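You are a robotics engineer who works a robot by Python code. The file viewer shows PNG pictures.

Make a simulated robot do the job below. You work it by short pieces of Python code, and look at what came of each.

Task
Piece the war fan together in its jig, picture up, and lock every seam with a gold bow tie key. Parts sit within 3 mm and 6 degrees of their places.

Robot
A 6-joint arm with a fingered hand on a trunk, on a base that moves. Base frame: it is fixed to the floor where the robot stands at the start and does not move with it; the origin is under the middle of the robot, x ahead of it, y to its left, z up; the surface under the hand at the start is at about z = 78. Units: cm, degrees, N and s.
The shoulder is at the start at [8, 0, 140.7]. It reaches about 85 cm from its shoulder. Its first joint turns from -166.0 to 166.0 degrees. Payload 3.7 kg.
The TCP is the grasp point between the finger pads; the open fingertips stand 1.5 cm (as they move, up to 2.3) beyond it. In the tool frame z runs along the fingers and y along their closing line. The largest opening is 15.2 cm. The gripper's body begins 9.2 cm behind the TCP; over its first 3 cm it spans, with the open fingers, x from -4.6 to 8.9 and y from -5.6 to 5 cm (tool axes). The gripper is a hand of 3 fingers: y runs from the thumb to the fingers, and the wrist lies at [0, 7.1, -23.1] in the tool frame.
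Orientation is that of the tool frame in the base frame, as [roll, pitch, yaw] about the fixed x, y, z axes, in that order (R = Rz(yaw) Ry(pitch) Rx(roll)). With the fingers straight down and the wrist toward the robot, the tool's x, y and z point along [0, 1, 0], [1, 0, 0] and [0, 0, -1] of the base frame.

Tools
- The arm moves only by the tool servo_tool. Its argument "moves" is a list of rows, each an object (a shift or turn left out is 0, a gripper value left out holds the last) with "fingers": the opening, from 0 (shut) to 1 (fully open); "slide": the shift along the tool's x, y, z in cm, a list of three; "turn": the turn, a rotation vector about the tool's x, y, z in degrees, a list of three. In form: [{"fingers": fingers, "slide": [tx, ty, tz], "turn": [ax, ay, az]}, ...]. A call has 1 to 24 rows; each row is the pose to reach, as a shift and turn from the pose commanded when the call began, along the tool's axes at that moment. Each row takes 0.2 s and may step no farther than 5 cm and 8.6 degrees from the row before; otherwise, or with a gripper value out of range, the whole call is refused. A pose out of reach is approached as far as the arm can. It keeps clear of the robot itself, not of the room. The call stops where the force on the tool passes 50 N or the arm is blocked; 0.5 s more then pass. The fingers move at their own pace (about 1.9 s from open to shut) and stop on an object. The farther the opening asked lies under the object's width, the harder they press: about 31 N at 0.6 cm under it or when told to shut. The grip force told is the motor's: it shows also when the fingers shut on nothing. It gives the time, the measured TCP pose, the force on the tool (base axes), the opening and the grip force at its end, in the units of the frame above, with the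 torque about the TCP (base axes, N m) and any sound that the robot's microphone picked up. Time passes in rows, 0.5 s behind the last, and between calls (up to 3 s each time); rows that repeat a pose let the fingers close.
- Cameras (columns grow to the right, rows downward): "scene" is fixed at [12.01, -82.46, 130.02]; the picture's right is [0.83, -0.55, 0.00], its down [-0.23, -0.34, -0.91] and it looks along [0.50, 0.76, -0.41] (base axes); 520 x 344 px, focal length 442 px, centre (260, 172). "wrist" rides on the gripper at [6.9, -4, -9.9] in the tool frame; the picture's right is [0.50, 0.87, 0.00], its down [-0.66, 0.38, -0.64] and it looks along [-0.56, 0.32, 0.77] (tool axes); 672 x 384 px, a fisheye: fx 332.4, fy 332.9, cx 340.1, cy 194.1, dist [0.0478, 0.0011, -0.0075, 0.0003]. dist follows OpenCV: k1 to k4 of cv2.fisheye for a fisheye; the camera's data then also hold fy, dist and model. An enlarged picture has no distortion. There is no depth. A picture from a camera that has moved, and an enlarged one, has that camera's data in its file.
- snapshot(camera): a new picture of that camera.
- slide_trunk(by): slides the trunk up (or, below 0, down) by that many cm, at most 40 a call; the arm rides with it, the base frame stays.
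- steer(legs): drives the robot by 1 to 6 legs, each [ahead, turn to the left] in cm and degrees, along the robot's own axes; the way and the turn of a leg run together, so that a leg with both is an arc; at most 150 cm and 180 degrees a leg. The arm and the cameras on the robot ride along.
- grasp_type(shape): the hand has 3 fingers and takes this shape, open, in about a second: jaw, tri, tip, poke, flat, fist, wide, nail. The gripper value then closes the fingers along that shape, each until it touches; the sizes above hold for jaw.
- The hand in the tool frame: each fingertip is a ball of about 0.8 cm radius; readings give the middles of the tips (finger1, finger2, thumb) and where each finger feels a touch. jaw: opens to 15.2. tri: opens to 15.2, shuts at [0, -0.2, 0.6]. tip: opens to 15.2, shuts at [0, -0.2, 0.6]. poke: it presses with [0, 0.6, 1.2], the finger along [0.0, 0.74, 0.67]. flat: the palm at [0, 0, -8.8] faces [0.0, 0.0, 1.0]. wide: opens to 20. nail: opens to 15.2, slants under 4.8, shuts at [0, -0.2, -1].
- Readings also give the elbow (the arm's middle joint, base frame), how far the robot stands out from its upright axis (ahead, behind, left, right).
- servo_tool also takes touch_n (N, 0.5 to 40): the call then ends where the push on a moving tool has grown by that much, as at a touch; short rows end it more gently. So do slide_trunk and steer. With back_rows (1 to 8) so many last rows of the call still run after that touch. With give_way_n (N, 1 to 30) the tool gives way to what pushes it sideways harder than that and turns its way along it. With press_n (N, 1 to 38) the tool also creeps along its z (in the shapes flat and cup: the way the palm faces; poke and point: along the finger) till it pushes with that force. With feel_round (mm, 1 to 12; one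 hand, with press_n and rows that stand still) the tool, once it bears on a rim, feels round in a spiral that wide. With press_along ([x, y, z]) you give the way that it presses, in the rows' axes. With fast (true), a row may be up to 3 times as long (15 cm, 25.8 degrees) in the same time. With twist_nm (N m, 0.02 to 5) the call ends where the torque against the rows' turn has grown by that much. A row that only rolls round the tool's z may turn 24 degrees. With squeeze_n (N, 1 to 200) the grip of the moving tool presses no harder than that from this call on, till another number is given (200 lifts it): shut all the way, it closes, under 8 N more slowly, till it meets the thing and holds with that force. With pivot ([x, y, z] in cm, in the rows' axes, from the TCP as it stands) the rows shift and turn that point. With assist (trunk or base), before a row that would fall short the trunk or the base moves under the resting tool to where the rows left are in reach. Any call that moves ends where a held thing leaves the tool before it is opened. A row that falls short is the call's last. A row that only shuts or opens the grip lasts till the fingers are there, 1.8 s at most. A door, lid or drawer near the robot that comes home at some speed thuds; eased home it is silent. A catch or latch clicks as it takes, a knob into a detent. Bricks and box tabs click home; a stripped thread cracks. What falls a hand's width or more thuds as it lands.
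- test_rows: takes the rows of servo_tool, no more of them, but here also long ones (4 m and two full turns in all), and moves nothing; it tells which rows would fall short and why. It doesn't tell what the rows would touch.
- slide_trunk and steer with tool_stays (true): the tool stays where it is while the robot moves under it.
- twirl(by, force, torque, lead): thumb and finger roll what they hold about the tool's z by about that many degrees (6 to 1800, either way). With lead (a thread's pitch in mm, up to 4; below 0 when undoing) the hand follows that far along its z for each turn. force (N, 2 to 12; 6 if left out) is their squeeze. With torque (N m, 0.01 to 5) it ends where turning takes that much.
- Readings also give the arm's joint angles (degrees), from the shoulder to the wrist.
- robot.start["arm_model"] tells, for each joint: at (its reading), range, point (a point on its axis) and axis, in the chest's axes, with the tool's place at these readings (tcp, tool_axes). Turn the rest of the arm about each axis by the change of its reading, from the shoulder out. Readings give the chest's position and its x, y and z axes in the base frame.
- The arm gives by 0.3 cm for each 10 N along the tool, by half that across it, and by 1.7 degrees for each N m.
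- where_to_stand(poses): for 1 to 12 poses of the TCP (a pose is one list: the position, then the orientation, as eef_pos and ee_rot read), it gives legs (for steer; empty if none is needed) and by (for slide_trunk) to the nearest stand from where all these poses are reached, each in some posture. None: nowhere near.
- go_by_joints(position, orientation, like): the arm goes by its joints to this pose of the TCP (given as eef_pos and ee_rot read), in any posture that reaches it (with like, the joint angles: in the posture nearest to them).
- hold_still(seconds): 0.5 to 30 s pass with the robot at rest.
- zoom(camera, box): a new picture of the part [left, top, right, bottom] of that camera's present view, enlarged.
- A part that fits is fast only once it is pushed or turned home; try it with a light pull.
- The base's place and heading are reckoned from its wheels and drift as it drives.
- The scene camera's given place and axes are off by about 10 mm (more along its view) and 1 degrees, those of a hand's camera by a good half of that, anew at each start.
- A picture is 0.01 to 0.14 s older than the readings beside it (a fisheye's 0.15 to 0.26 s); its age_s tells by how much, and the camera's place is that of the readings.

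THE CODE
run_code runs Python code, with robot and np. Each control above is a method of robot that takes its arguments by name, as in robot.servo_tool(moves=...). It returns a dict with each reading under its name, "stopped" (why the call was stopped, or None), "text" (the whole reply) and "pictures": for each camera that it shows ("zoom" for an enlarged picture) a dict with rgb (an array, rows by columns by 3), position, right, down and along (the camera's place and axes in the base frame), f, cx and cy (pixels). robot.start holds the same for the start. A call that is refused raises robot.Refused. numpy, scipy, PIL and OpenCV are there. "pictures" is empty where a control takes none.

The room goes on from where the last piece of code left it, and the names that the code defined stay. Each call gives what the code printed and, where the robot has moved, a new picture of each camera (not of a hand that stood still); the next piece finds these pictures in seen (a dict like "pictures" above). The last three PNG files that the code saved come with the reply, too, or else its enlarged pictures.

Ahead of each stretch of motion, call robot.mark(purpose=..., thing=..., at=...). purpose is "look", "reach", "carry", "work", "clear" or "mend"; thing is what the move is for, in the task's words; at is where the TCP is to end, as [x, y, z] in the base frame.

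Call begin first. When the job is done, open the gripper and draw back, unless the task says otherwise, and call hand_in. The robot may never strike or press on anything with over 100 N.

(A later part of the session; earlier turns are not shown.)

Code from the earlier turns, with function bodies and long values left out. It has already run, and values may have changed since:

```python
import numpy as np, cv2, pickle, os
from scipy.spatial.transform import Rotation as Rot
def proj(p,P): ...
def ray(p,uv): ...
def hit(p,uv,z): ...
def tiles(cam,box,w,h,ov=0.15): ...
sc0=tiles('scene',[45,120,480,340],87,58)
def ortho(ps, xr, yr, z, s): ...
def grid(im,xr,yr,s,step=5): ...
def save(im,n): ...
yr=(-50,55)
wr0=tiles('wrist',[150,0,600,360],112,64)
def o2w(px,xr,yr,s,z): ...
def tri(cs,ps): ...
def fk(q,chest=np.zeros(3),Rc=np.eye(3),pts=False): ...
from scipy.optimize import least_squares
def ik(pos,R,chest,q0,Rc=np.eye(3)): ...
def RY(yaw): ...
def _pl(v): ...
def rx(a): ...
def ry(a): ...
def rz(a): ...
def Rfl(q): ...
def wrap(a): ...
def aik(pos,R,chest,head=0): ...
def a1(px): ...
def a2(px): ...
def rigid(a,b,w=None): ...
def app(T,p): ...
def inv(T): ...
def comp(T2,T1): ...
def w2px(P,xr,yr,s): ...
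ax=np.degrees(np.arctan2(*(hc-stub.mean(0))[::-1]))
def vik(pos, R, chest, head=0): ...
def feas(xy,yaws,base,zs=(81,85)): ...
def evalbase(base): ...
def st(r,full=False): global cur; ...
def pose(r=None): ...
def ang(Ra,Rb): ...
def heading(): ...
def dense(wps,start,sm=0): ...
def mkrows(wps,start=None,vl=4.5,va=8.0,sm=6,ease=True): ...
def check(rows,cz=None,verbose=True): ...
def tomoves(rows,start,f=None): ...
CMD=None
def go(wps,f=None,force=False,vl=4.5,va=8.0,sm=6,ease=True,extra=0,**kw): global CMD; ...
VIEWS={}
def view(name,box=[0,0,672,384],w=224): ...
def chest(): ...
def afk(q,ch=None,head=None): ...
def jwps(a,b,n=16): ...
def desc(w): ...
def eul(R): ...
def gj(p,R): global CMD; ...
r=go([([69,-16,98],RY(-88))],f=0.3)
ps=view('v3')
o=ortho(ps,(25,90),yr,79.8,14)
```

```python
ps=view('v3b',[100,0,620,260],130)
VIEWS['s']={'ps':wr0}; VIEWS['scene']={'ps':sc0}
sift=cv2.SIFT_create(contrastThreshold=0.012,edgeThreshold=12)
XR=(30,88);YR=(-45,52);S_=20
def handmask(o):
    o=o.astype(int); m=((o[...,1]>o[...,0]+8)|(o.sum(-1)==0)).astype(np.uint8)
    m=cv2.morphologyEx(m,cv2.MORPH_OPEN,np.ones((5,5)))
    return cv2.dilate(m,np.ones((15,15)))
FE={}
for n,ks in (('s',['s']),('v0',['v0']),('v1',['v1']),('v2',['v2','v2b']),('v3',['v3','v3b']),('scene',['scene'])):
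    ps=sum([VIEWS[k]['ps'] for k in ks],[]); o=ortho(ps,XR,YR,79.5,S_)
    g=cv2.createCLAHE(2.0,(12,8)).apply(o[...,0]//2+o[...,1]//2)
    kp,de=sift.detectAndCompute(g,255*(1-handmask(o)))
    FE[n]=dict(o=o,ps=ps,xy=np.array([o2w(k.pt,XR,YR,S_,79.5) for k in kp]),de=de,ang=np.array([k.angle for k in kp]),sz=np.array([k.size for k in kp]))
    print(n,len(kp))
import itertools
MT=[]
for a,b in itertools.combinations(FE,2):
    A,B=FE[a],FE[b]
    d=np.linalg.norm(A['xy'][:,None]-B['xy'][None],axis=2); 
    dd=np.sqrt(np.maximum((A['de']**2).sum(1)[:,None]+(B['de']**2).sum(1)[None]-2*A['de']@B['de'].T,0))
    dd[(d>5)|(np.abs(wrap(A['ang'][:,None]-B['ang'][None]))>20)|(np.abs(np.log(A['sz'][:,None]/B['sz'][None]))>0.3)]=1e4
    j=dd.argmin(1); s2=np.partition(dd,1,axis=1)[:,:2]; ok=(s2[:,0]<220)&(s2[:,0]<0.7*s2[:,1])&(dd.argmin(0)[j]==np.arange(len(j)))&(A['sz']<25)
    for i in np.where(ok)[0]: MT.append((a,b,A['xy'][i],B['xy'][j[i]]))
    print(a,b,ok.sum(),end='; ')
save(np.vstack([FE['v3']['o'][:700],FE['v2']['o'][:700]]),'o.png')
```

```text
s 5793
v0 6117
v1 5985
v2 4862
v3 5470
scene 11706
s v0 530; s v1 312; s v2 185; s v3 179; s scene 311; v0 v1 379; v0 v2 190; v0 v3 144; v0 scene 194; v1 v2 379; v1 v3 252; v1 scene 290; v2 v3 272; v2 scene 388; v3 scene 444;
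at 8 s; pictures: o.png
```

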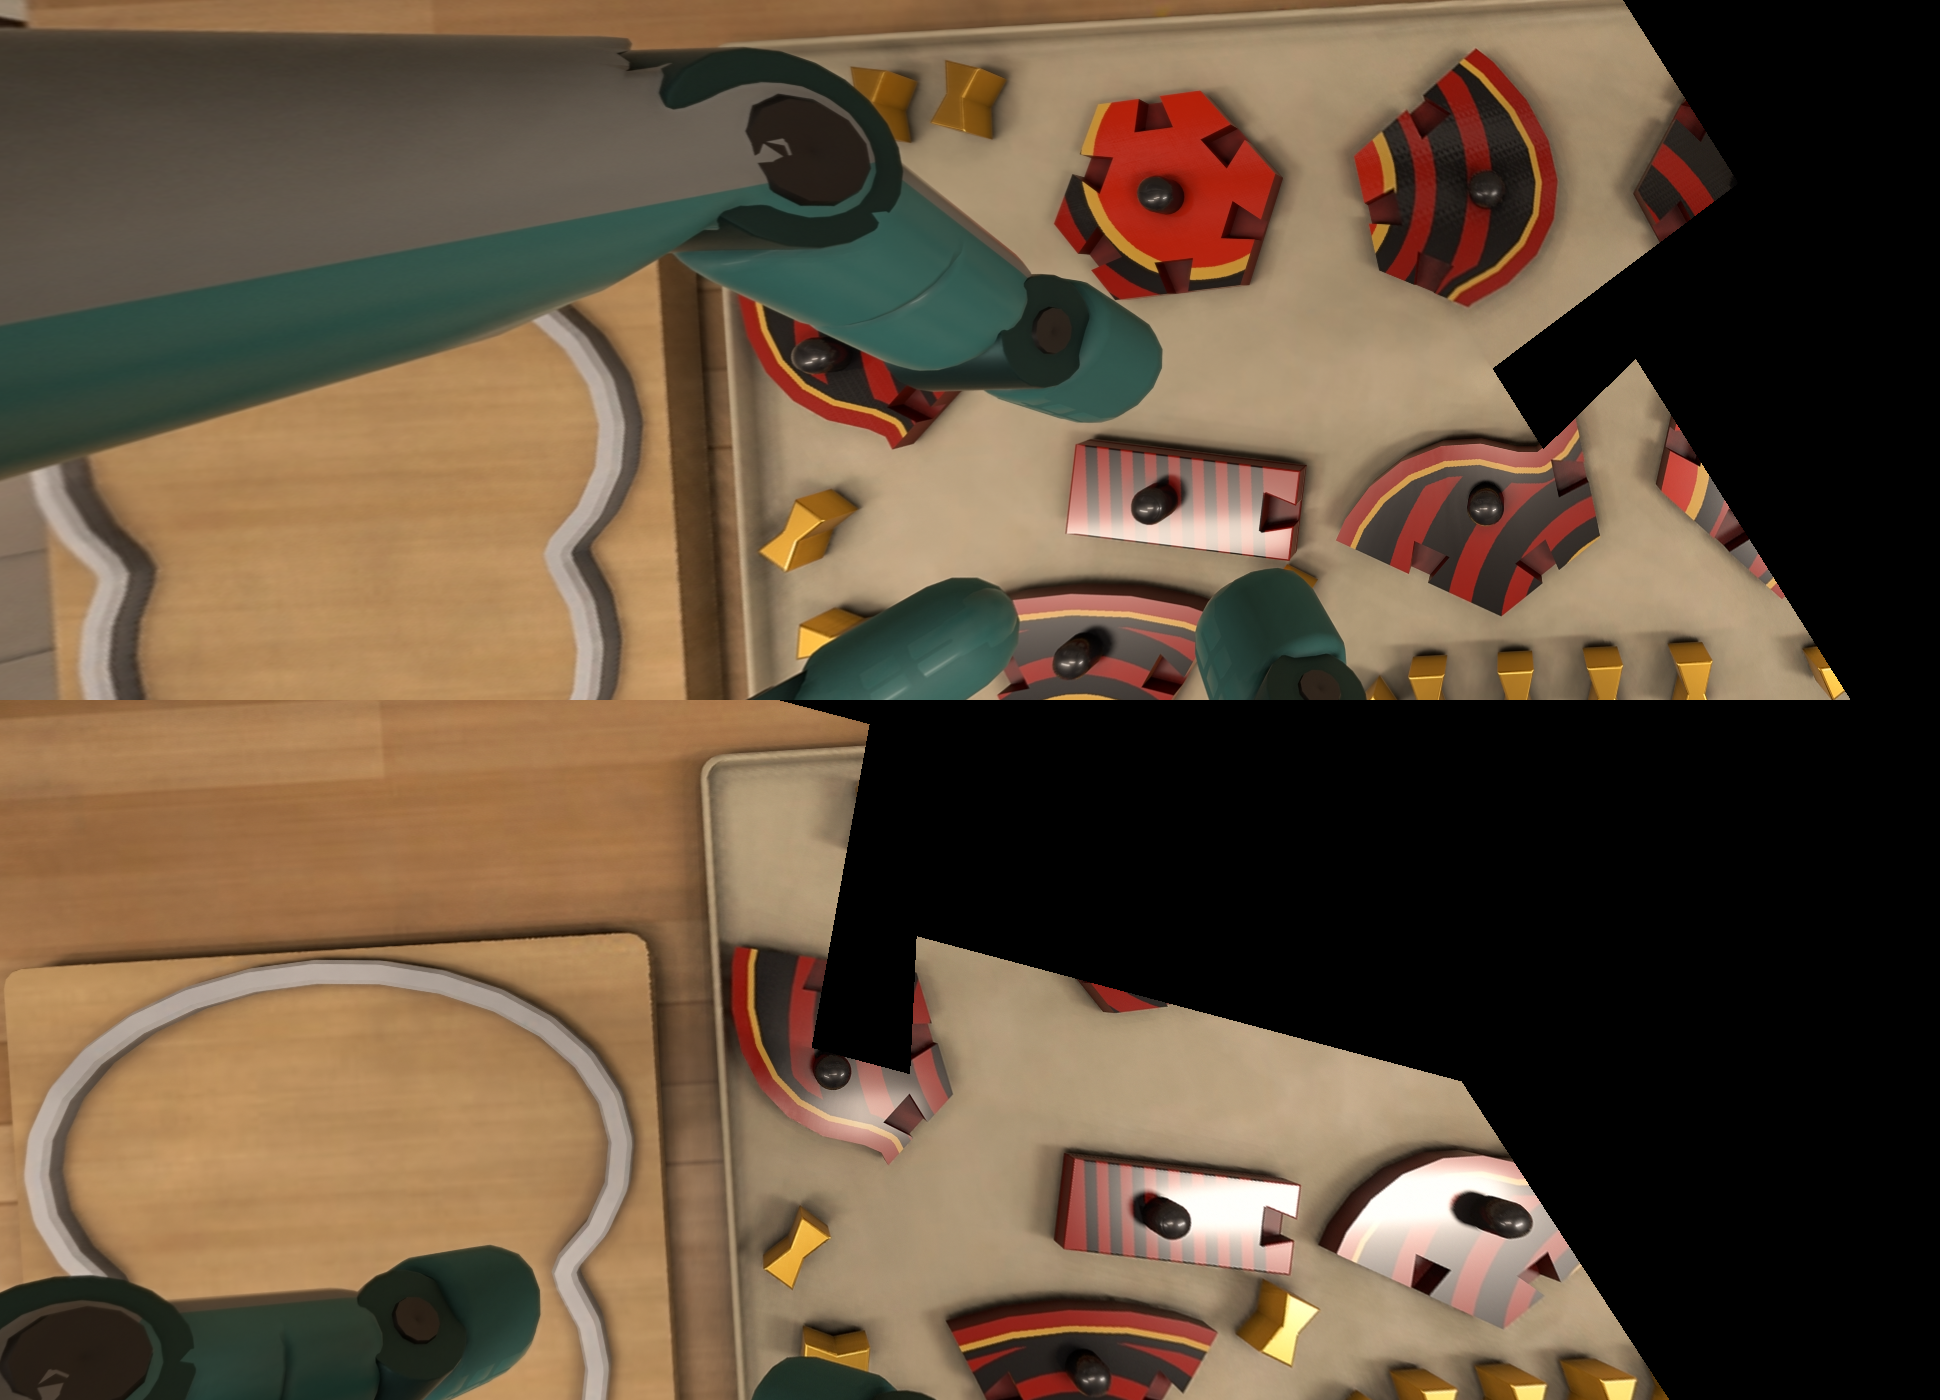

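```python
def camR(p):
    M=np.stack([p['right'],p['down'],p['along']],1); u,s,v=np.linalg.svd(M); return u@v
def camdir(p,X): d=X-p['position']; d=d/np.linalg.norm(d,axis=-1,keepdims=True); return d@camR(p)
names=list(FE); NI={n:i for i,n in enumerate(names)}
C0=np.array([FE[n]['ps'][0]['position'] for n in names]); R0=np.array([camR(FE[n]['ps'][0]) for n in names])
ia=np.array([NI[m[0]] for m in MT]); ib=np.array([NI[m[1]] for m in MT])
da=np.array([camdir(FE[m[0]]['ps'][0],m[2]) for m in MT]); db=np.array([camdir(FE[m[1]]['ps'][0],m[3]) for m in MT])
def rv(v): return Rot.from_rotvec(np.radians(v)).as_matrix()
def cams(x):
    he=x[:6]; Cs=[];Rs=[]
    for i,n in enumerate(names):
        d=x[6+6*i:12+6*i]; C,R=C0[i],R0[i]
        if n!='scene': C=C+R@he[:3]; R=R@rv(he[3:])
        Cs.append(C+d[:3]); Rs.append(rv(d[3:])@R)
    return np.array(Cs),np.array(Rs)
SIG={'s':[.5,.5,.05,.1,.1,.5],'v0':[.4,.1,.15,.1,.3,.1],'scene':[2,2,2,2,2,2]}
def prior(x): return np.r_[x[:6]/np.array([.6,.6,.6,.7,.7,.7]),np.concatenate([x[6+6*i:12+6*i]/np.array(SIG.get(n,[.03,.03,.03,.06,.06,.06])) for i,n in enumerate(names)])]
def triang(x):
    Cs,Rs=cams(x); A=np.einsum('nij,nj->ni',Rs[ia],da);B=np.einsum('nij,nj->ni',Rs[ib],db); w=Cs[ib]-Cs[ia]; n=np.cross(A,B); nn=(n*n).sum(1)
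    ta=(np.cross(w,B)*n).sum(1)/nn; tb=(np.cross(w,A)*n).sum(1)/nn
    return (w*n).sum(1)/np.sqrt(nn),(Cs[ia]+A*ta[:,None]+Cs[ib]+B*tb[:,None])/2,(Cs,A,B)
def rob(e,c): return np.sign(e)*np.sqrt(np.log1p((e/c)**2))
x=np.zeros(6+6*len(names))
for c in (0.5,0.15,0.05,0.03):
    x=least_squares(lambda x:np.r_[rob(triang(x)[0],c),prior(x)],x).x
e,X,_=triang(x); print(np.median(np.abs(e)),(np.abs(e)<0.05).mean()); print('he',x[:6].round(3))
for i,n in enumerate(names): print(n,x[6+6*i:12+6*i].round(3))
import matplotlib; matplotlib.use('Agg'); import matplotlib.pyplot as plt
ok=(np.abs(e)<0.04)&~((ia==0)&(ib==1))
fig,ax=plt.subplots(2,1,figsize=(12,10)); ax[0].scatter(-X[ok,1],X[ok,2],c=X[ok,0],s=5); ax[0].set_ylim(76.5,83); ax[0].grid(); ax[1].scatter(X[ok,0],X[ok,2],c=X[ok,1],s=5); ax[1].set_ylim(76.5,83);ax[1].grid(); plt.tight_layout(); plt.savefig('o.png'); plt.close()
```

```text
0.022306571911019042 0.695437176893684
he [ 0.159 -0.904 -0.524 -0.4    0.411 -0.143]
s [ 0.162 -0.284 -0.014  0.135  0.197 -0.423]
v0 [ 0.259 -0.301 -0.088  0.096  0.141 -0.284]
v1 [-0.006  0.074  0.006 -0.118 -0.062  0.601]
v2 [ 0.003 -0.106 -0.06   0.082 -0.074 -0.368]
v3 [ 0.     0.06   0.062  0.105  0.066 -0.124]
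scene [-0.547  0.634 -0.297  0.18   1.15  -1.781]
Traceback (most recent call last):
  File "code18", line 29, in <module>
    import matplotlib; matplotlib.use('Agg'); import matplotlib.pyplot as plt
    ^^^^^^^^^^^^^^^^^
ModuleNotFoundError: No module named 'matplotlib'
at 8 s; pictures: none, as the robot has not moved
```

```python
box=[150,20,280,150]
pa=robot.zoom(camera='wrist',box=box)['pictures']['zoom']
print(pa['position'],pa['right'],pa['along'],pa['age_s'],VIEWS['v3']['ps'][0]['position'],VIEWS['v3']['ps'][0]['right'])
r=st(robot.hold_still(seconds=0.5)); print(r['fingertips'],r['joint angles'])
pb=robot.zoom(camera='wrist',box=box)['pictures']['zoom']
print(pb['position'],pb['right'],pb['along'],pb['age_s'],pb['f'])
g=lambda p: cv2.cvtColor(p['rgb'],cv2.COLOR_RGB2GRAY).astype(np.float32)
M=np.eye(2,3,dtype=np.float32); print(cv2.findTransformECC(g(pa),g(pb),M,cv2.MOTION_EUCLIDEAN))
oa=ortho(VIEWS['v3b']['ps'],(70,86),(-14,2),79.5,40); ob=ortho([pa],(70,86),(-14,2),79.5,40)
M=np.eye(2,3,dtype=np.float32); print(cv2.findTransformECC(g({'rgb':oa})[100:-100,100:-100],g({'rgb':ob})[100:-100,100:-100],M,cv2.MOTION_EUCLIDEAN))
save(np.hstack([pa['rgb'],pb['rgb']]),'o.png')
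```

```text
[ 73.34 -22.86 107.87] [-0.8462 -0.5329  0.0013] [-0.3445  0.5451 -0.7644] 0.176 [ 73.34 -22.86 107.87] [-0.8462 -0.5329  0.0013]
t 8.9 pos [69.02, -16.09, 98.03] rot [179.9, -0.1, -87.7] F [0.1, -0.3, 0.1] w 4.64 gf 0.1 chest [6.75, 0.01, 140.57] stop None
[[2.63, 1.48, 0.55], [-2.68, 1.45, 0.63], [-0.06, -3.06, 0.56]] [19.1, 38.5, 0.0, 70.1, 14.2, -71.2, 158.6]
[ 73.29 -22.89 107.92] [-0.8452 -0.5344  0.0013] [-0.3434  0.5412 -0.7676] 0.184 1314.8
(0.9602781970202161, array([[ 9.9993157e-01,  1.1698684e-02, -4.8968291e+00],
       [-1.1698684e-02,  9.9993157e-01,  2.6987234e+01]], dtype=float32))
(0.9916059042191995, array([[ 1.0000000e+00, -2.2123802e-04, -1.6085729e-02],
       [ 2.2123802e-04,  1.0000000e+00,  2.1587764e-01]], dtype=float32))
at 9 s; pictures: scene, wrist, o.png
```

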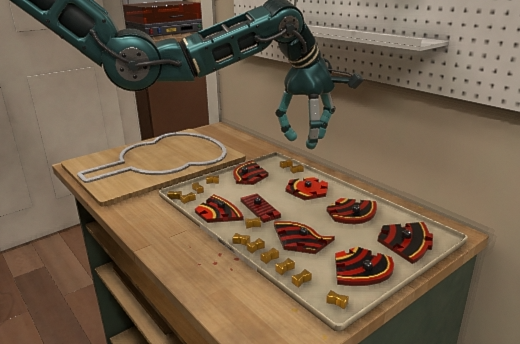

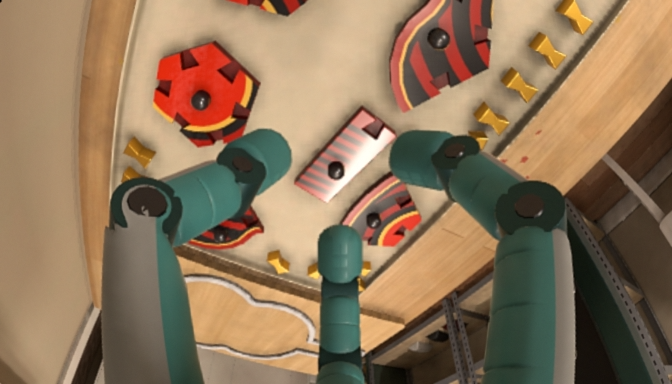

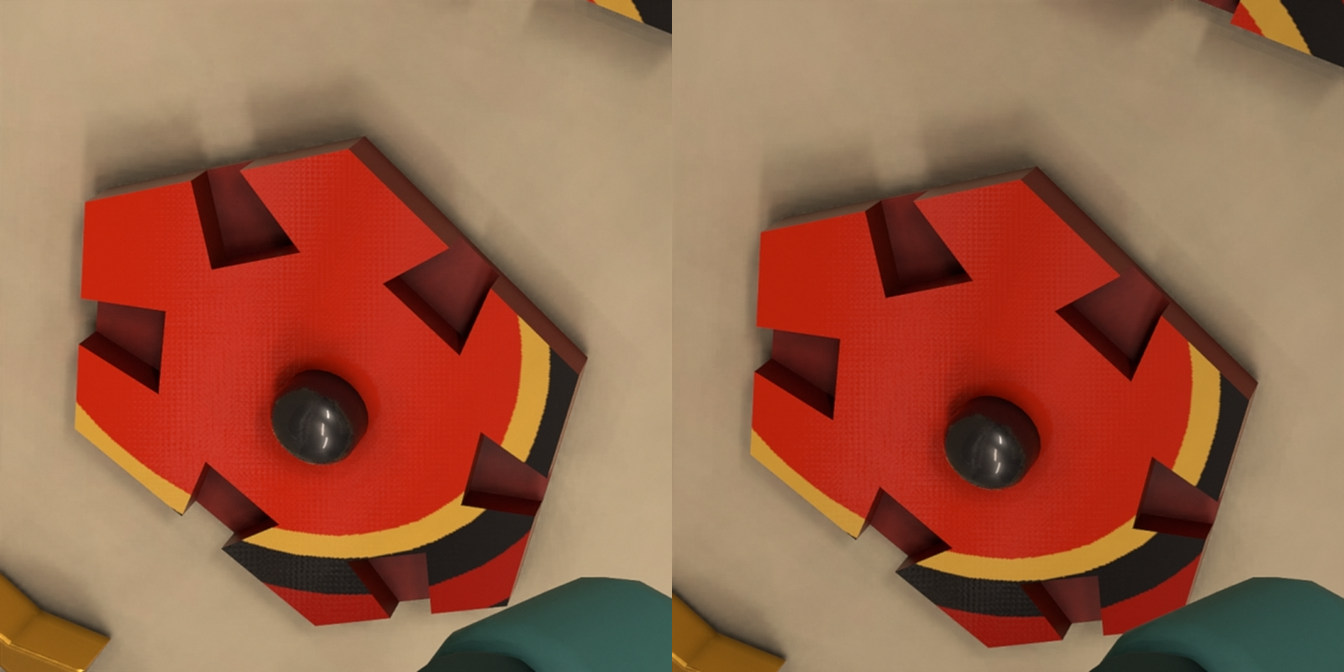

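```python
view('v4'); view('v4b',[100,0,620,260],130)
def addview(n,ks,z=79.5):
    ps=sum([VIEWS[k]['ps'] for k in ks],[]); o=ortho(ps,XR,YR,z,S_)
    g=cv2.createCLAHE(2.0,(12,8)).apply(o[...,0]//2+o[...,1]//2)
    kp,de=sift.detectAndCompute(g,255*(1-handmask(o)))
    B=dict(o=o,ps=ps,xy=np.array([o2w(k.pt,XR,YR,S_,z) for k in kp]),de=de,ang=np.array([k.angle for k in kp]),sz=np.array([k.size for k in kp]))
    for a,A in FE.items():
        d=np.linalg.norm(A['xy'][:,None,:2].astype(np.float32)-B['xy'][None,:,:2].astype(np.float32),axis=2)
        dd=np.sqrt(np.maximum((A['de']**2).sum(1)[:,None]+(B['de']**2).sum(1)[None]-2*A['de']@B['de'].T,0))
        dd[(d>5)|(np.abs(wrap(A['ang'][:,None]-B['ang'][None]))>20)|(np.abs(np.log(A['sz'][:,None]/B['sz'][None]))>0.3)]=1e4
        j=dd.argmin(1); s2=np.partition(dd,1,axis=1)[:,:2]; ok=(s2[:,0]<220)&(s2[:,0]<0.7*s2[:,1])&(dd.argmin(0)[j]==np.arange(len(j)))&(A['sz']<25)
        for i in np.where(ok)[0]: MT.append((a,n,A['xy'][i],B['xy'][j[i]]))
        print(a,ok.sum(),end='; ')
    FE[n]=B; print()
def setup():
    global names,NI,C0,R0,ia,ib,da,db,x
    names=list(FE); NI={n:i for i,n in enumerate(names)}
    C0=np.array([FE[n]['ps'][0]['position'] for n in names]); R0=np.array([camR(FE[n]['ps'][0]) for n in names])
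    ia=np.array([NI[m[0]] for m in MT]); ib=np.array([NI[m[1]] for m in MT])
    def cd(i,X): d=X-C0[i]; d/=np.linalg.norm(d,axis=1,keepdims=True); return np.einsum('ni,nij->nj',d,R0[i])
    da=cd(ia,np.array([m[2] for m in MT])); db=cd(ib,np.array([m[3] for m in MT]))
    x=np.r_[x,np.zeros(6+6*len(names)-len(x))]
addview('v4',['v4','v4b']); setup()
SIG={'s':[.2,.2,.05,.1,.1,.3],'v0':[.5,.2,.2,.3,.3,.3],'v1':[.4,.4,.2,.5,.5,1.5],'v2':[.4,.4,.2,.5,.5,1.5],'v3':[.4,.4,.2,.5,.5,1.5],'scene':[2,2,2,2,2,2]}
def prior(x): return np.r_[x[:6]/np.array([.5,.5,.5,.6,.6,.6]),np.concatenate([x[6+6*i:12+6*i]/np.array(SIG.get(n,[.04,.04,.04,.1,.1,.1])) for i,n in enumerate(names)])]
def solve(cs=(0.15,0.05,0.03)):
    global x
    for c in cs: x=least_squares(lambda x:np.r_[0.5*rob(triang(x)[0],c),prior(x)],x,max_nfev=30).x
    e,X,_=triang(x); print(np.median(np.abs(e)),(np.abs(e)<0.05).mean()); print('he',x[:6].round(3))
    for i,n in enumerate(names): print(n,x[6+6*i:12+6*i].round(3))
    return e,X
e,X=solve()
def plotz(e,X):
    Cs,A,B=triang(x)[2]; ok=(np.abs(e)<0.04)&(np.linalg.norm(np.cross(A,B),axis=1)>0.35)
    im=np.full((1000,1100,3),255,np.uint8)
    for z in np.arange(77,83,0.5):
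        for o in (0,500): v=int(o+(83-z)*80); cv2.line(im,(0,v),(1100,v),(200,200,200)); cv2.putText(im,'%.1f'%z,(0,v),0,0.4,(0,0,0))
    for P in X[ok]:
        if 77<P[2]<83:
            cv2.circle(im,(int((55-P[1])*10.5),int((83-P[2])*80)),1,(200,0,0),-1); cv2.circle(im,(int((P[0]-28)*17),500+int((83-P[2])*80)),1,(0,0,200) if P[1]<17 else (0,150,0),-1)
    save(im,'o.png')
plotz(e,X)
```

```text
s 149; v0 123; v1 259; v2 243; v3 1791; scene 454; 
0.01551175345917127 0.7504017139796465
he [-0.104  0.297  0.172 -0.22   0.303 -0.136]
s [-0.12  -0.081 -0.093  0.186  0.078 -0.1  ]
v0 [-0.304 -0.066 -0.168  0.143  0.011  0.042]
v1 [ 0.591  0.082  0.113 -0.149  0.03   0.931]
v2 [ 0.495 -0.803  0.003  0.225  0.149 -0.058]
v3 [-0.06  -0.     0.099  0.427  0.254  0.154]
scene [ 1.514  3.876 -0.983  0.34   1.192 -1.535]
v4 [-0.004  0.012  0.058  0.171  0.08   0.009]
at 9 s; pictures: o.png
```

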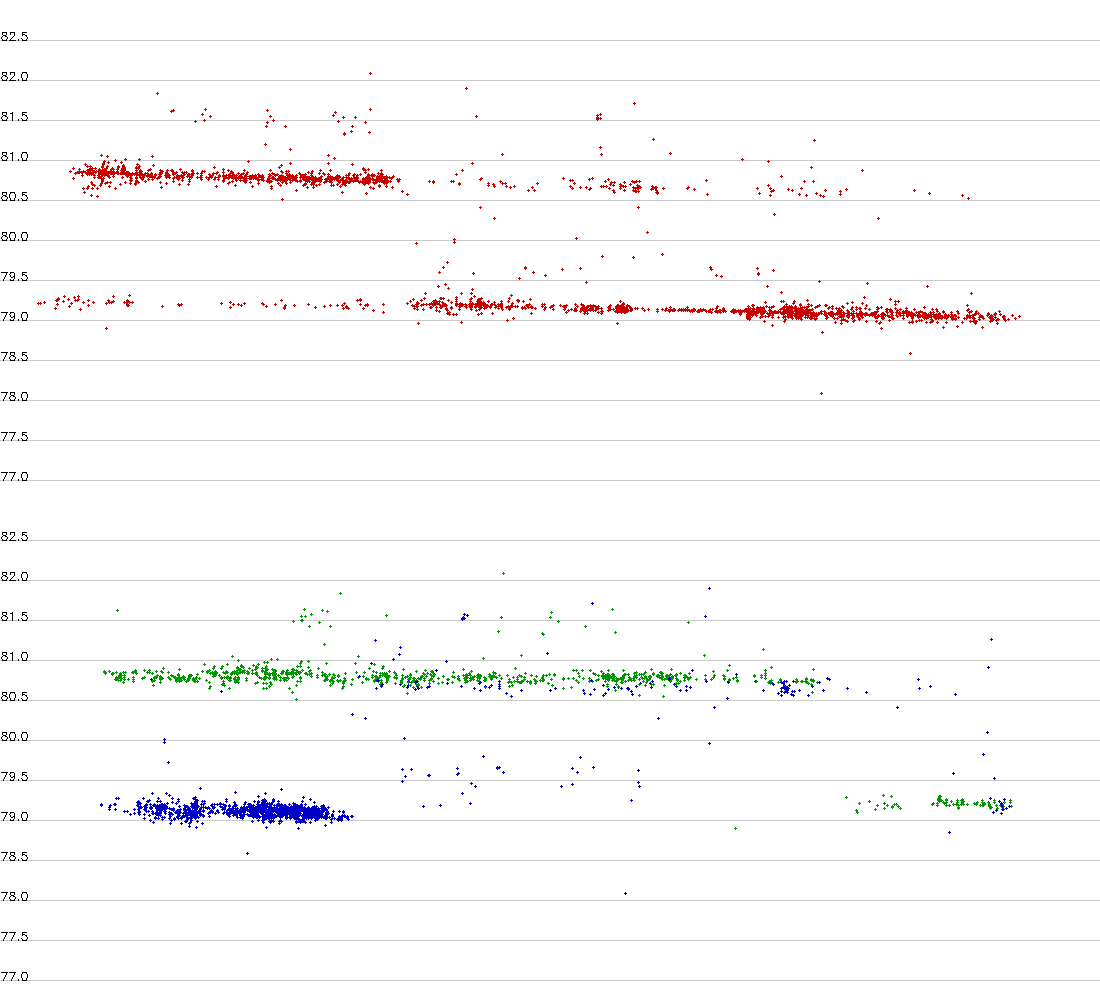

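```python
def classify(e,X,zt,zb):
    c=np.full(len(e),-1); 
    c[(np.abs(e)<0.08)&(np.abs(X[:,2]-zt)<0.25)&((X[:,0]<48)|(X[:,1]>19))]=0
    c[(np.abs(e)<0.08)&(np.abs(X[:,2]-zb)<0.2)&(X[:,1]>19)]=1
    return c
cl=classify(e,X,79.15,80.8); ZP=np.array([78.,79.6]); print([(cl==i).sum() for i in (-1,0,1)])
wt=np.where((ia==NI['v3'])&(ib==NI['v4']),0.3,1.0)
def resid(y):
    xx,zp=y[:-2],y[-2:]; e,X,(Cs,A,B)=triang(xx)
    dist=np.sqrt(((X-Cs[ia])**2).sum(1)+((X-Cs[ib])**2).sum(1)); f=cl<0
    r1=rob(e[f]/dist[f]*50,CC)*wt[f]
    g=~f; z=zp[cl[g]]; ta=(z-Cs[ia[g],2])/A[g,2]; tb=(z-Cs[ib[g],2])/B[g,2]
    d=(Cs[ia[g]]+A[g]*ta[:,None]-Cs[ib[g]]-B[g]*tb[:,None])[:,:2]/np.sqrt(ta**2+tb**2)[:,None]*50
    return np.r_[0.5*r1,0.5*(rob(d,CC)*wt[g,None]).ravel(),prior(xx),(zp[0]-78)/0.4]
def solve2(cs=(0.2,0.06,0.03)):
    global x,ZP,CC
    for CC in cs:
        y=least_squares(resid,np.r_[x,ZP],max_nfev=40).x; x,ZP=y[:-2],y[-2:]
    e,X,_=triang(x); print(np.median(np.abs(e)),'ZP',ZP.round(2),'he',x[:6].round(3))
    for i,n in enumerate(names): print(n,x[6+6*i:12+6*i].round(3))
    return e,X
x[:]=0
e,X=solve2((0.6,0.2,0.06,0.03)); plotz(e,X)
```

```text
[np.int64(4092), np.int64(2082), np.int64(1294)]
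0.021508948734140783 ZP [77.98 79.59] he [ 0.054 -0.643 -0.622 -0.267  0.224 -0.048]
s [ 0.002  0.008 -0.034  0.059  0.035 -0.045]
v0 [ 0.083  0.013 -0.103  0.022 -0.02   0.093]
v1 [-0.052  0.306  0.001 -0.286 -0.056  0.986]
v2 [-0.072  0.013 -0.05   0.039  0.039 -0.001]
v3 [-0.09   0.221  0.058  0.194  0.175  0.217]
scene [-0.251  0.969 -0.128  0.173  1.122 -1.598]
v4 [ 0.002 -0.007  0.026  0.054  0.024 -0.006]
at 9 s; pictures: o.png
```

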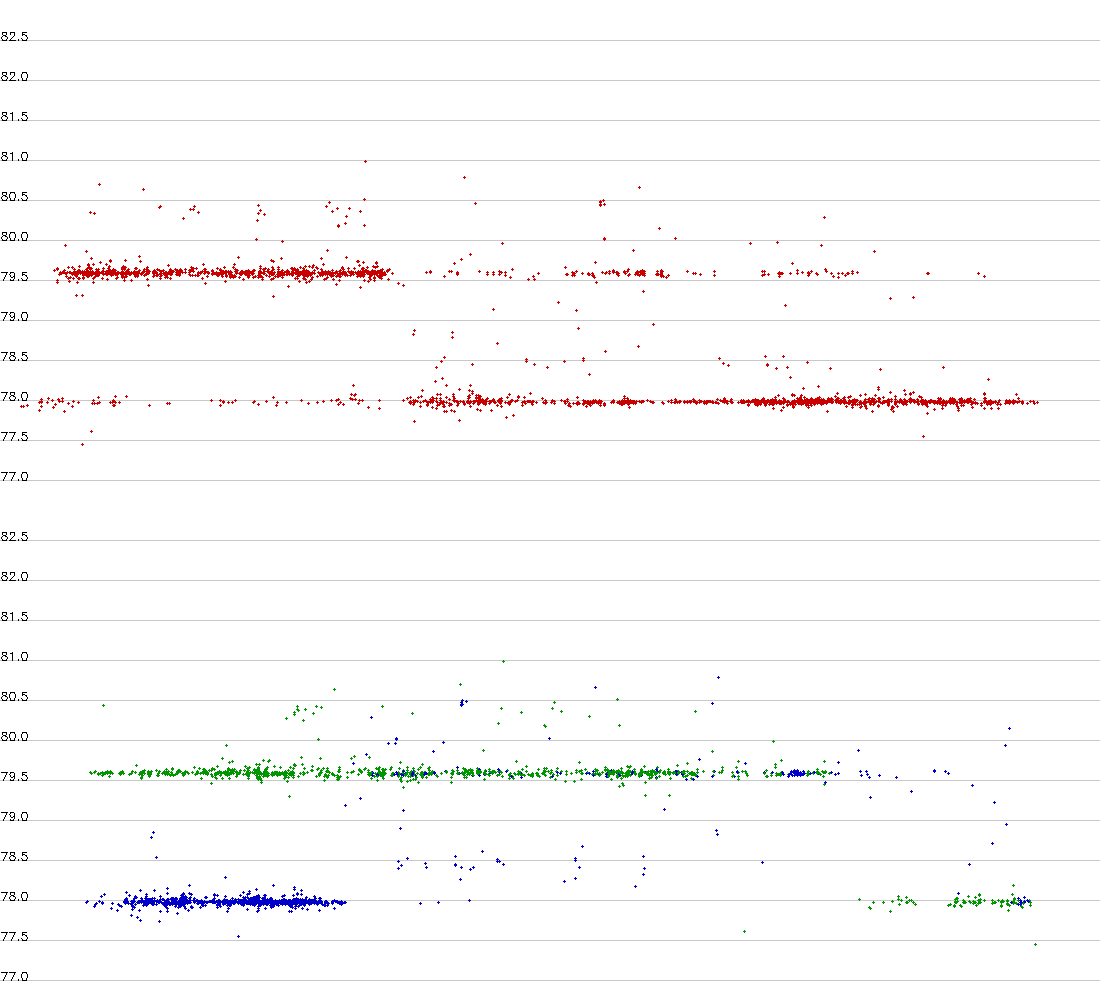

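```python
def fixp(p,C,R):
    q=dict(p); q['position']=C; q['right'],q['down'],q['along']=R[:,0],R[:,1],R[:,2]; return q
def vps(n):
    Cs,Rs=cams(x); return [fixp(p,Cs[NI[n]],Rs[NI[n]]) for p in FE[n]['ps']]
def fixw(p): R=camR(p); return fixp(p,p['position']+R@x[:3],R@rv(x[3:6]))
def fixs(p): Cs,Rs=cams(x); return fixp(p,Cs[NI['scene']],Rs[NI['scene']])
def zoomat(cam,P,w):
    base=robot.snapshot(camera=cam)['pictures'][cam]; base=fixw(base) if cam=='wrist' else fixs(base)
    u,v=proj(base,P); H,W=base['rgb'].shape[:2]; h=w if cam=='wrist' else int(w*344/520)
    l=int(np.clip(u-w/2,0,W-w)); t=int(np.clip(v-h/2,0,H-h))
    z=robot.zoom(camera=cam,box=[l,t,l+w,t+h])['pictures']['zoom']
    return fixw(z) if cam=='wrist' else fixs(z)
def tipsw():
    p,R=pose(); return p+np.array(cur['fingertips'])@R.T
def drawpts(p,P,im=None,k=1,col=(255,255,0),closed=True):
    im=cv2.resize(p['rgb'],None,fx=k,fy=k,interpolation=cv2.INTER_CUBIC) if im is None else im
    uv=proj(p,P)*k-0.5; cv2.polylines(im,[(uv*16).round().astype(np.int32)],closed,col,1,cv2.LINE_AA,4); return im
def sph(p,c,r):
    d=c-p['position']; d/=np.linalg.norm(d); a=np.cross(d,[0,0,1.]); a/=np.linalg.norm(a); b=np.cross(d,a); t=np.linspace(0,2*np.pi,40)[:,None]
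    return c+r*(np.cos(t)*a+np.sin(t)*b)
T=tipsw(); zs=zoomat('scene',T.mean(0)+[0,0,1],87); zw=zoomat('wrist',T.mean(0),224)
for nm,p,k in (('o1.png',zs,2),('o2.png',zw,1.5)):
    im=None
    for c in T: im=drawpts(p,sph(p,c,0.8),im,k)
    save(im,nm)
```

```text
at 9 s; pictures: o1.png, o2.png
```

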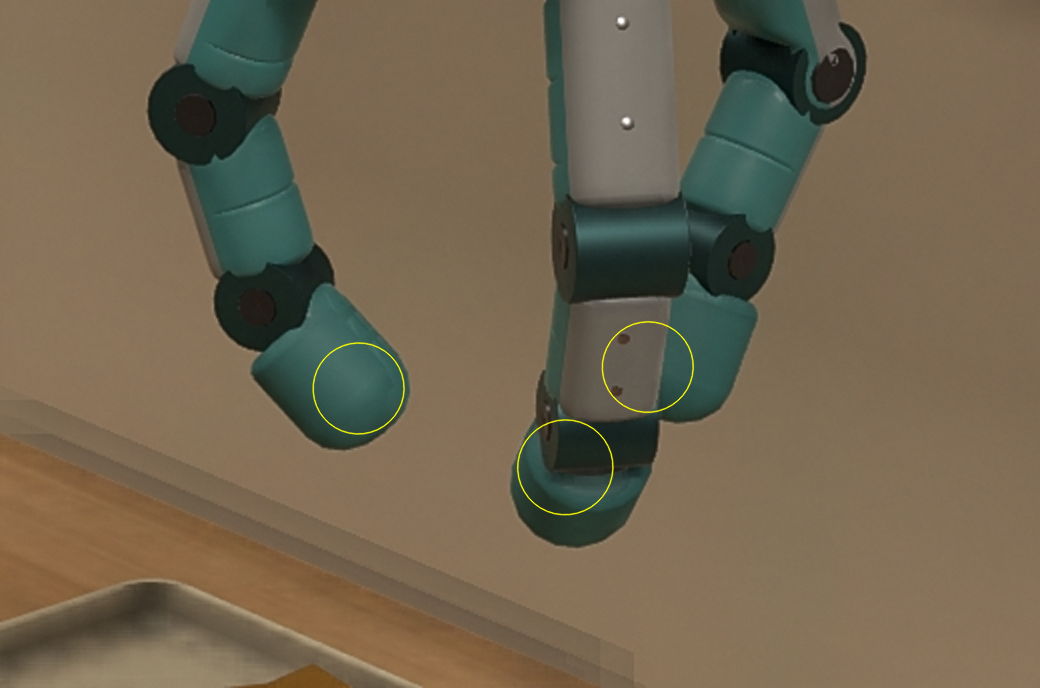

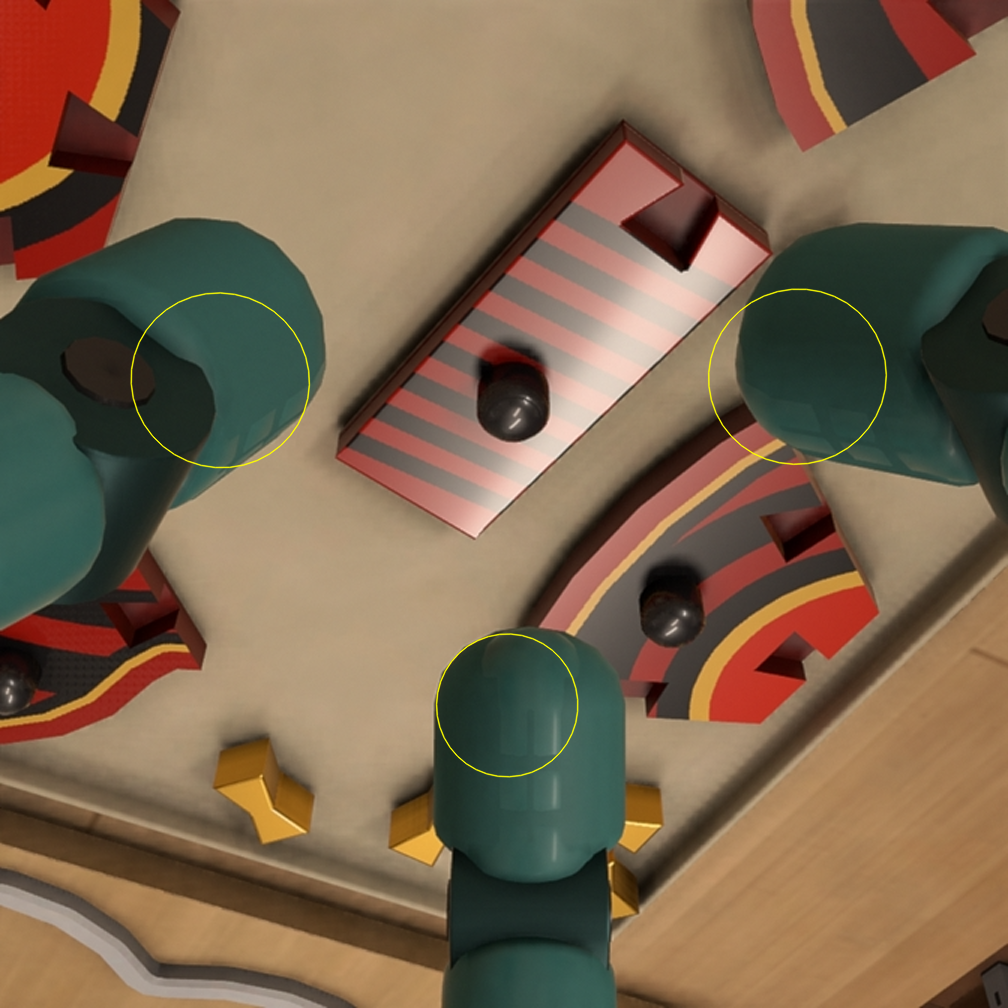

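```python
xa,ya,s=(46,88),(-43,16),26
o=ortho(vps('scene'),xa,ya,79.6,s); save(grid(o,xa,ya,s),'o1.png')
o=ortho(vps('v4'),xa,ya,79.6,s); save(grid(o,xa,ya,s),'o2.png')
```

```text
at 9 s; pictures: o1.png, o2.png
```

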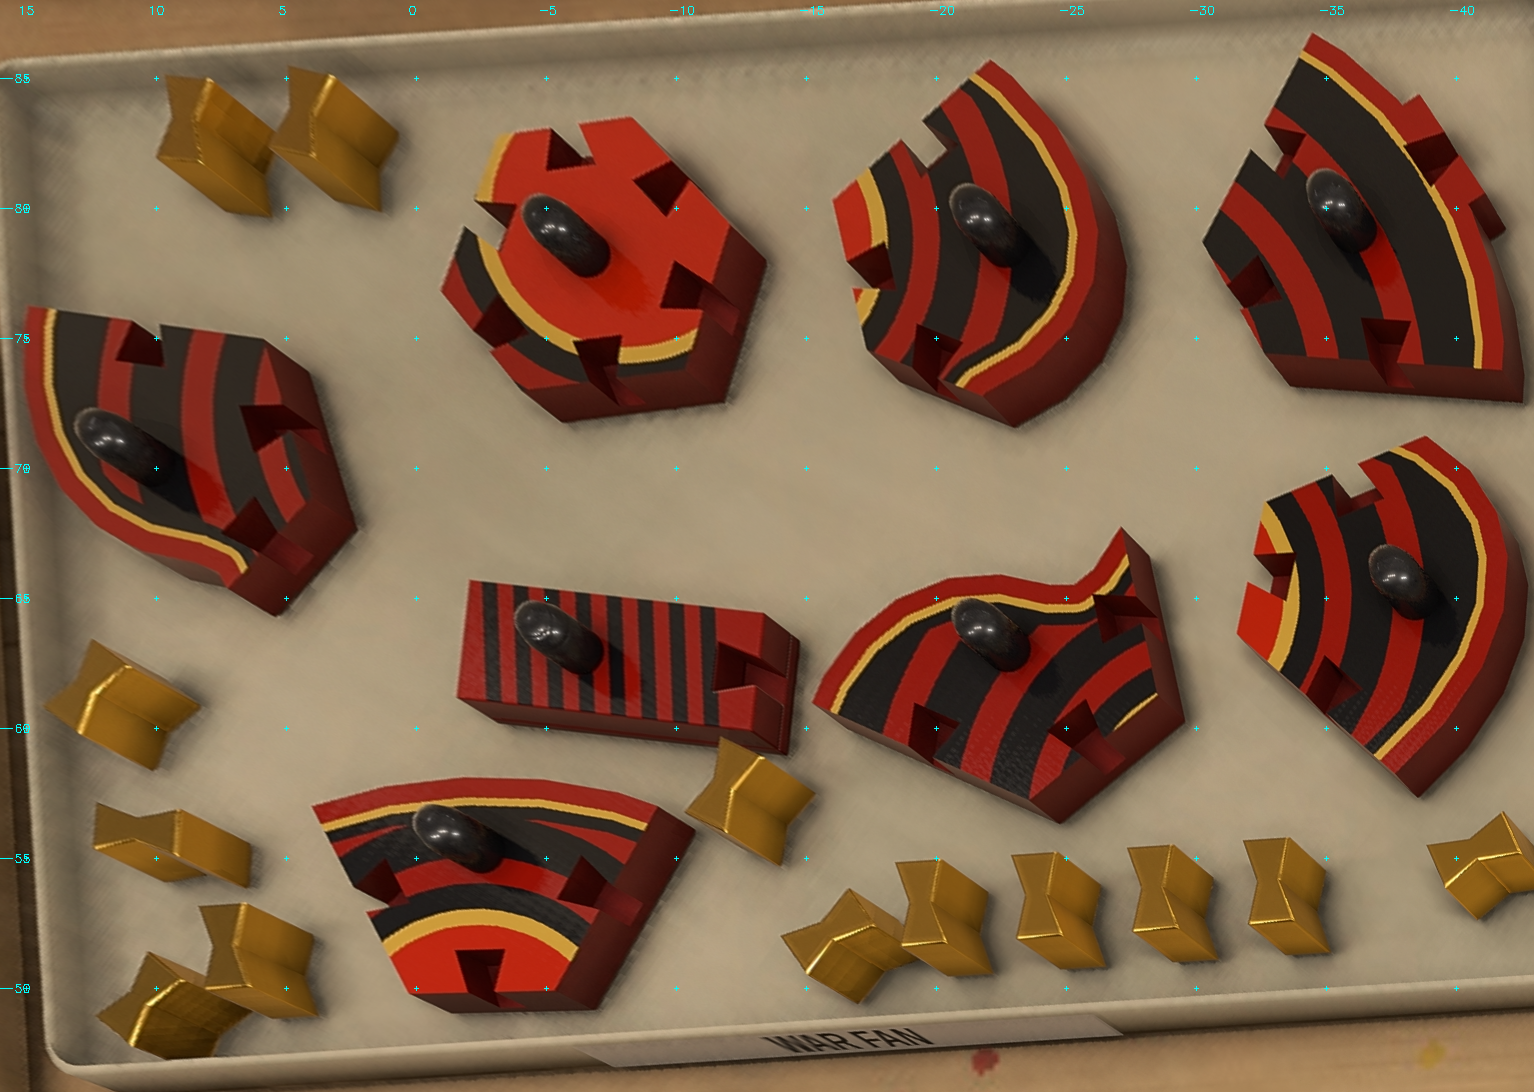

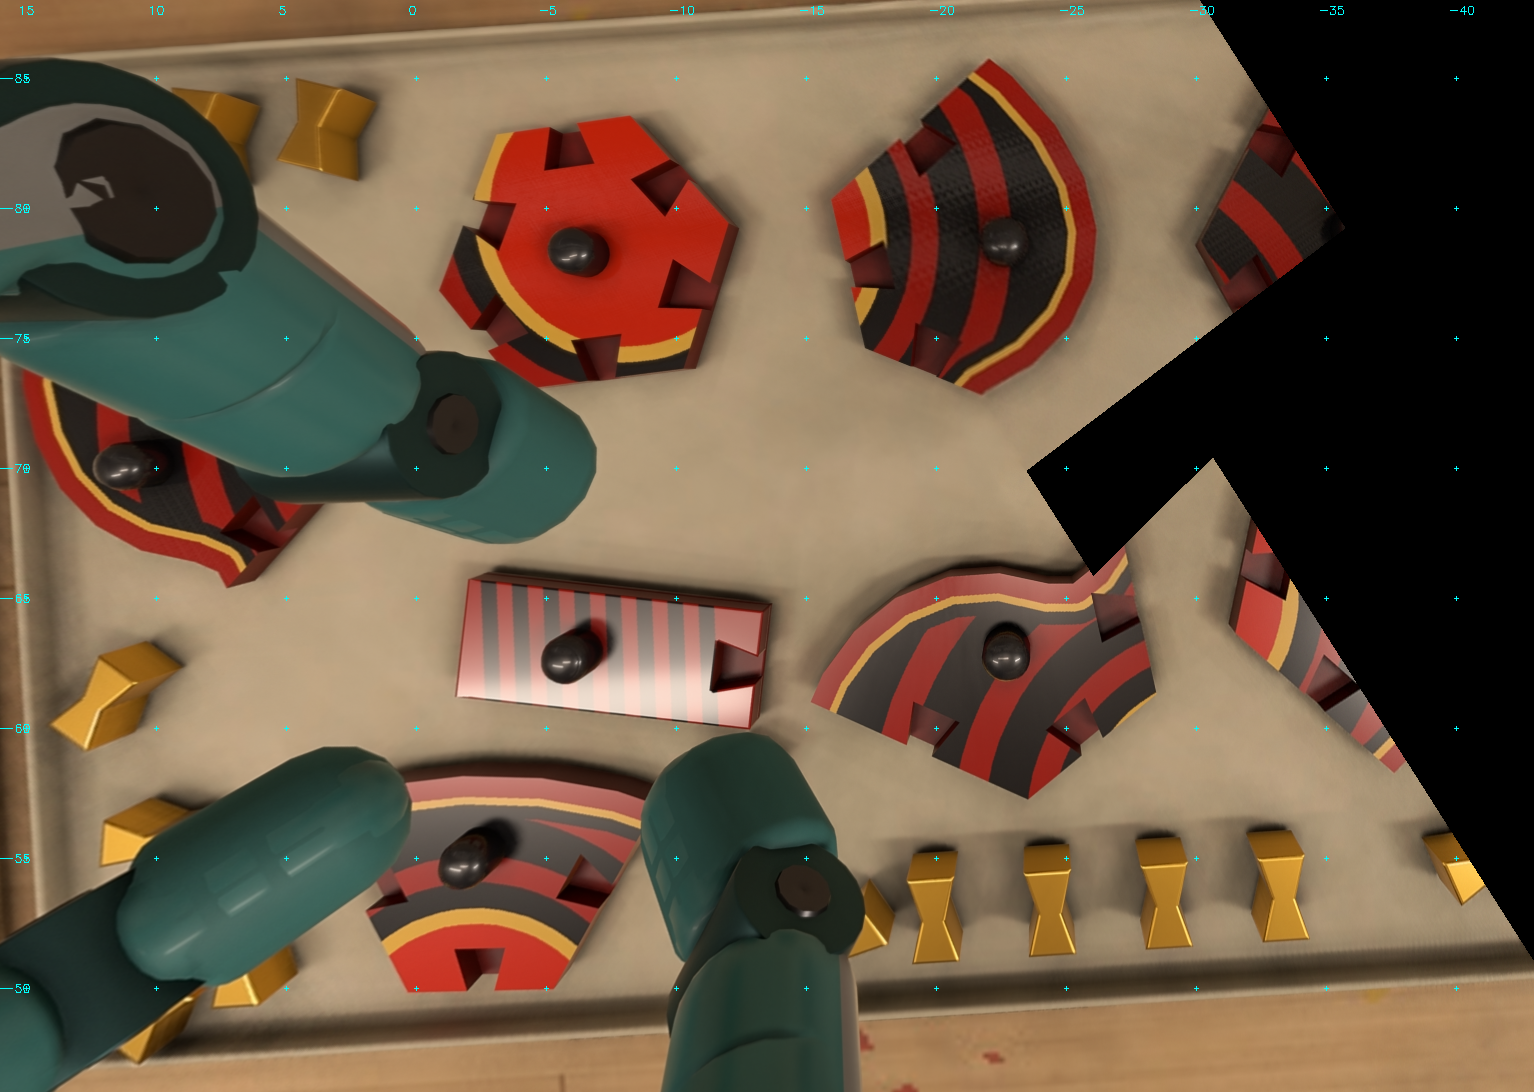

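```python
za=zoomat('wrist',np.array([78,-6.5,79.6]),100); zb=zoomat('wrist',np.array([52.6,-26,80.4]),90); zc=zoomat('wrist',np.array([63,-10,79.6]),70); zd=zoomat('wrist',np.array([78,-22,79.6]),130)
xa,ya,s=(72.5,84.5),(-13,0),70
o1=grid(ortho([za]+vps('v3'),xa,ya,79.6,s),xa,ya,s,1); save(o1,'o1.png')
xa,ya,s=(50,56),(-35,-22),90
o2=grid(ortho([zb],xa,ya,80.4,s),xa,ya,s,1); save(o2,'o2.png')
ze=zoomat('scene',np.array([64,-8,80]),60); zf=zoomat('scene',np.array([66,-38,80]),60)
save(np.hstack([cv2.resize(zc['rgb'],(688,688)),np.vstack([ze['rgb'],zf['rgb']])]),'o3.png')
```

```text
at 9 s; pictures: o1.png, o2.png, o3.png
```

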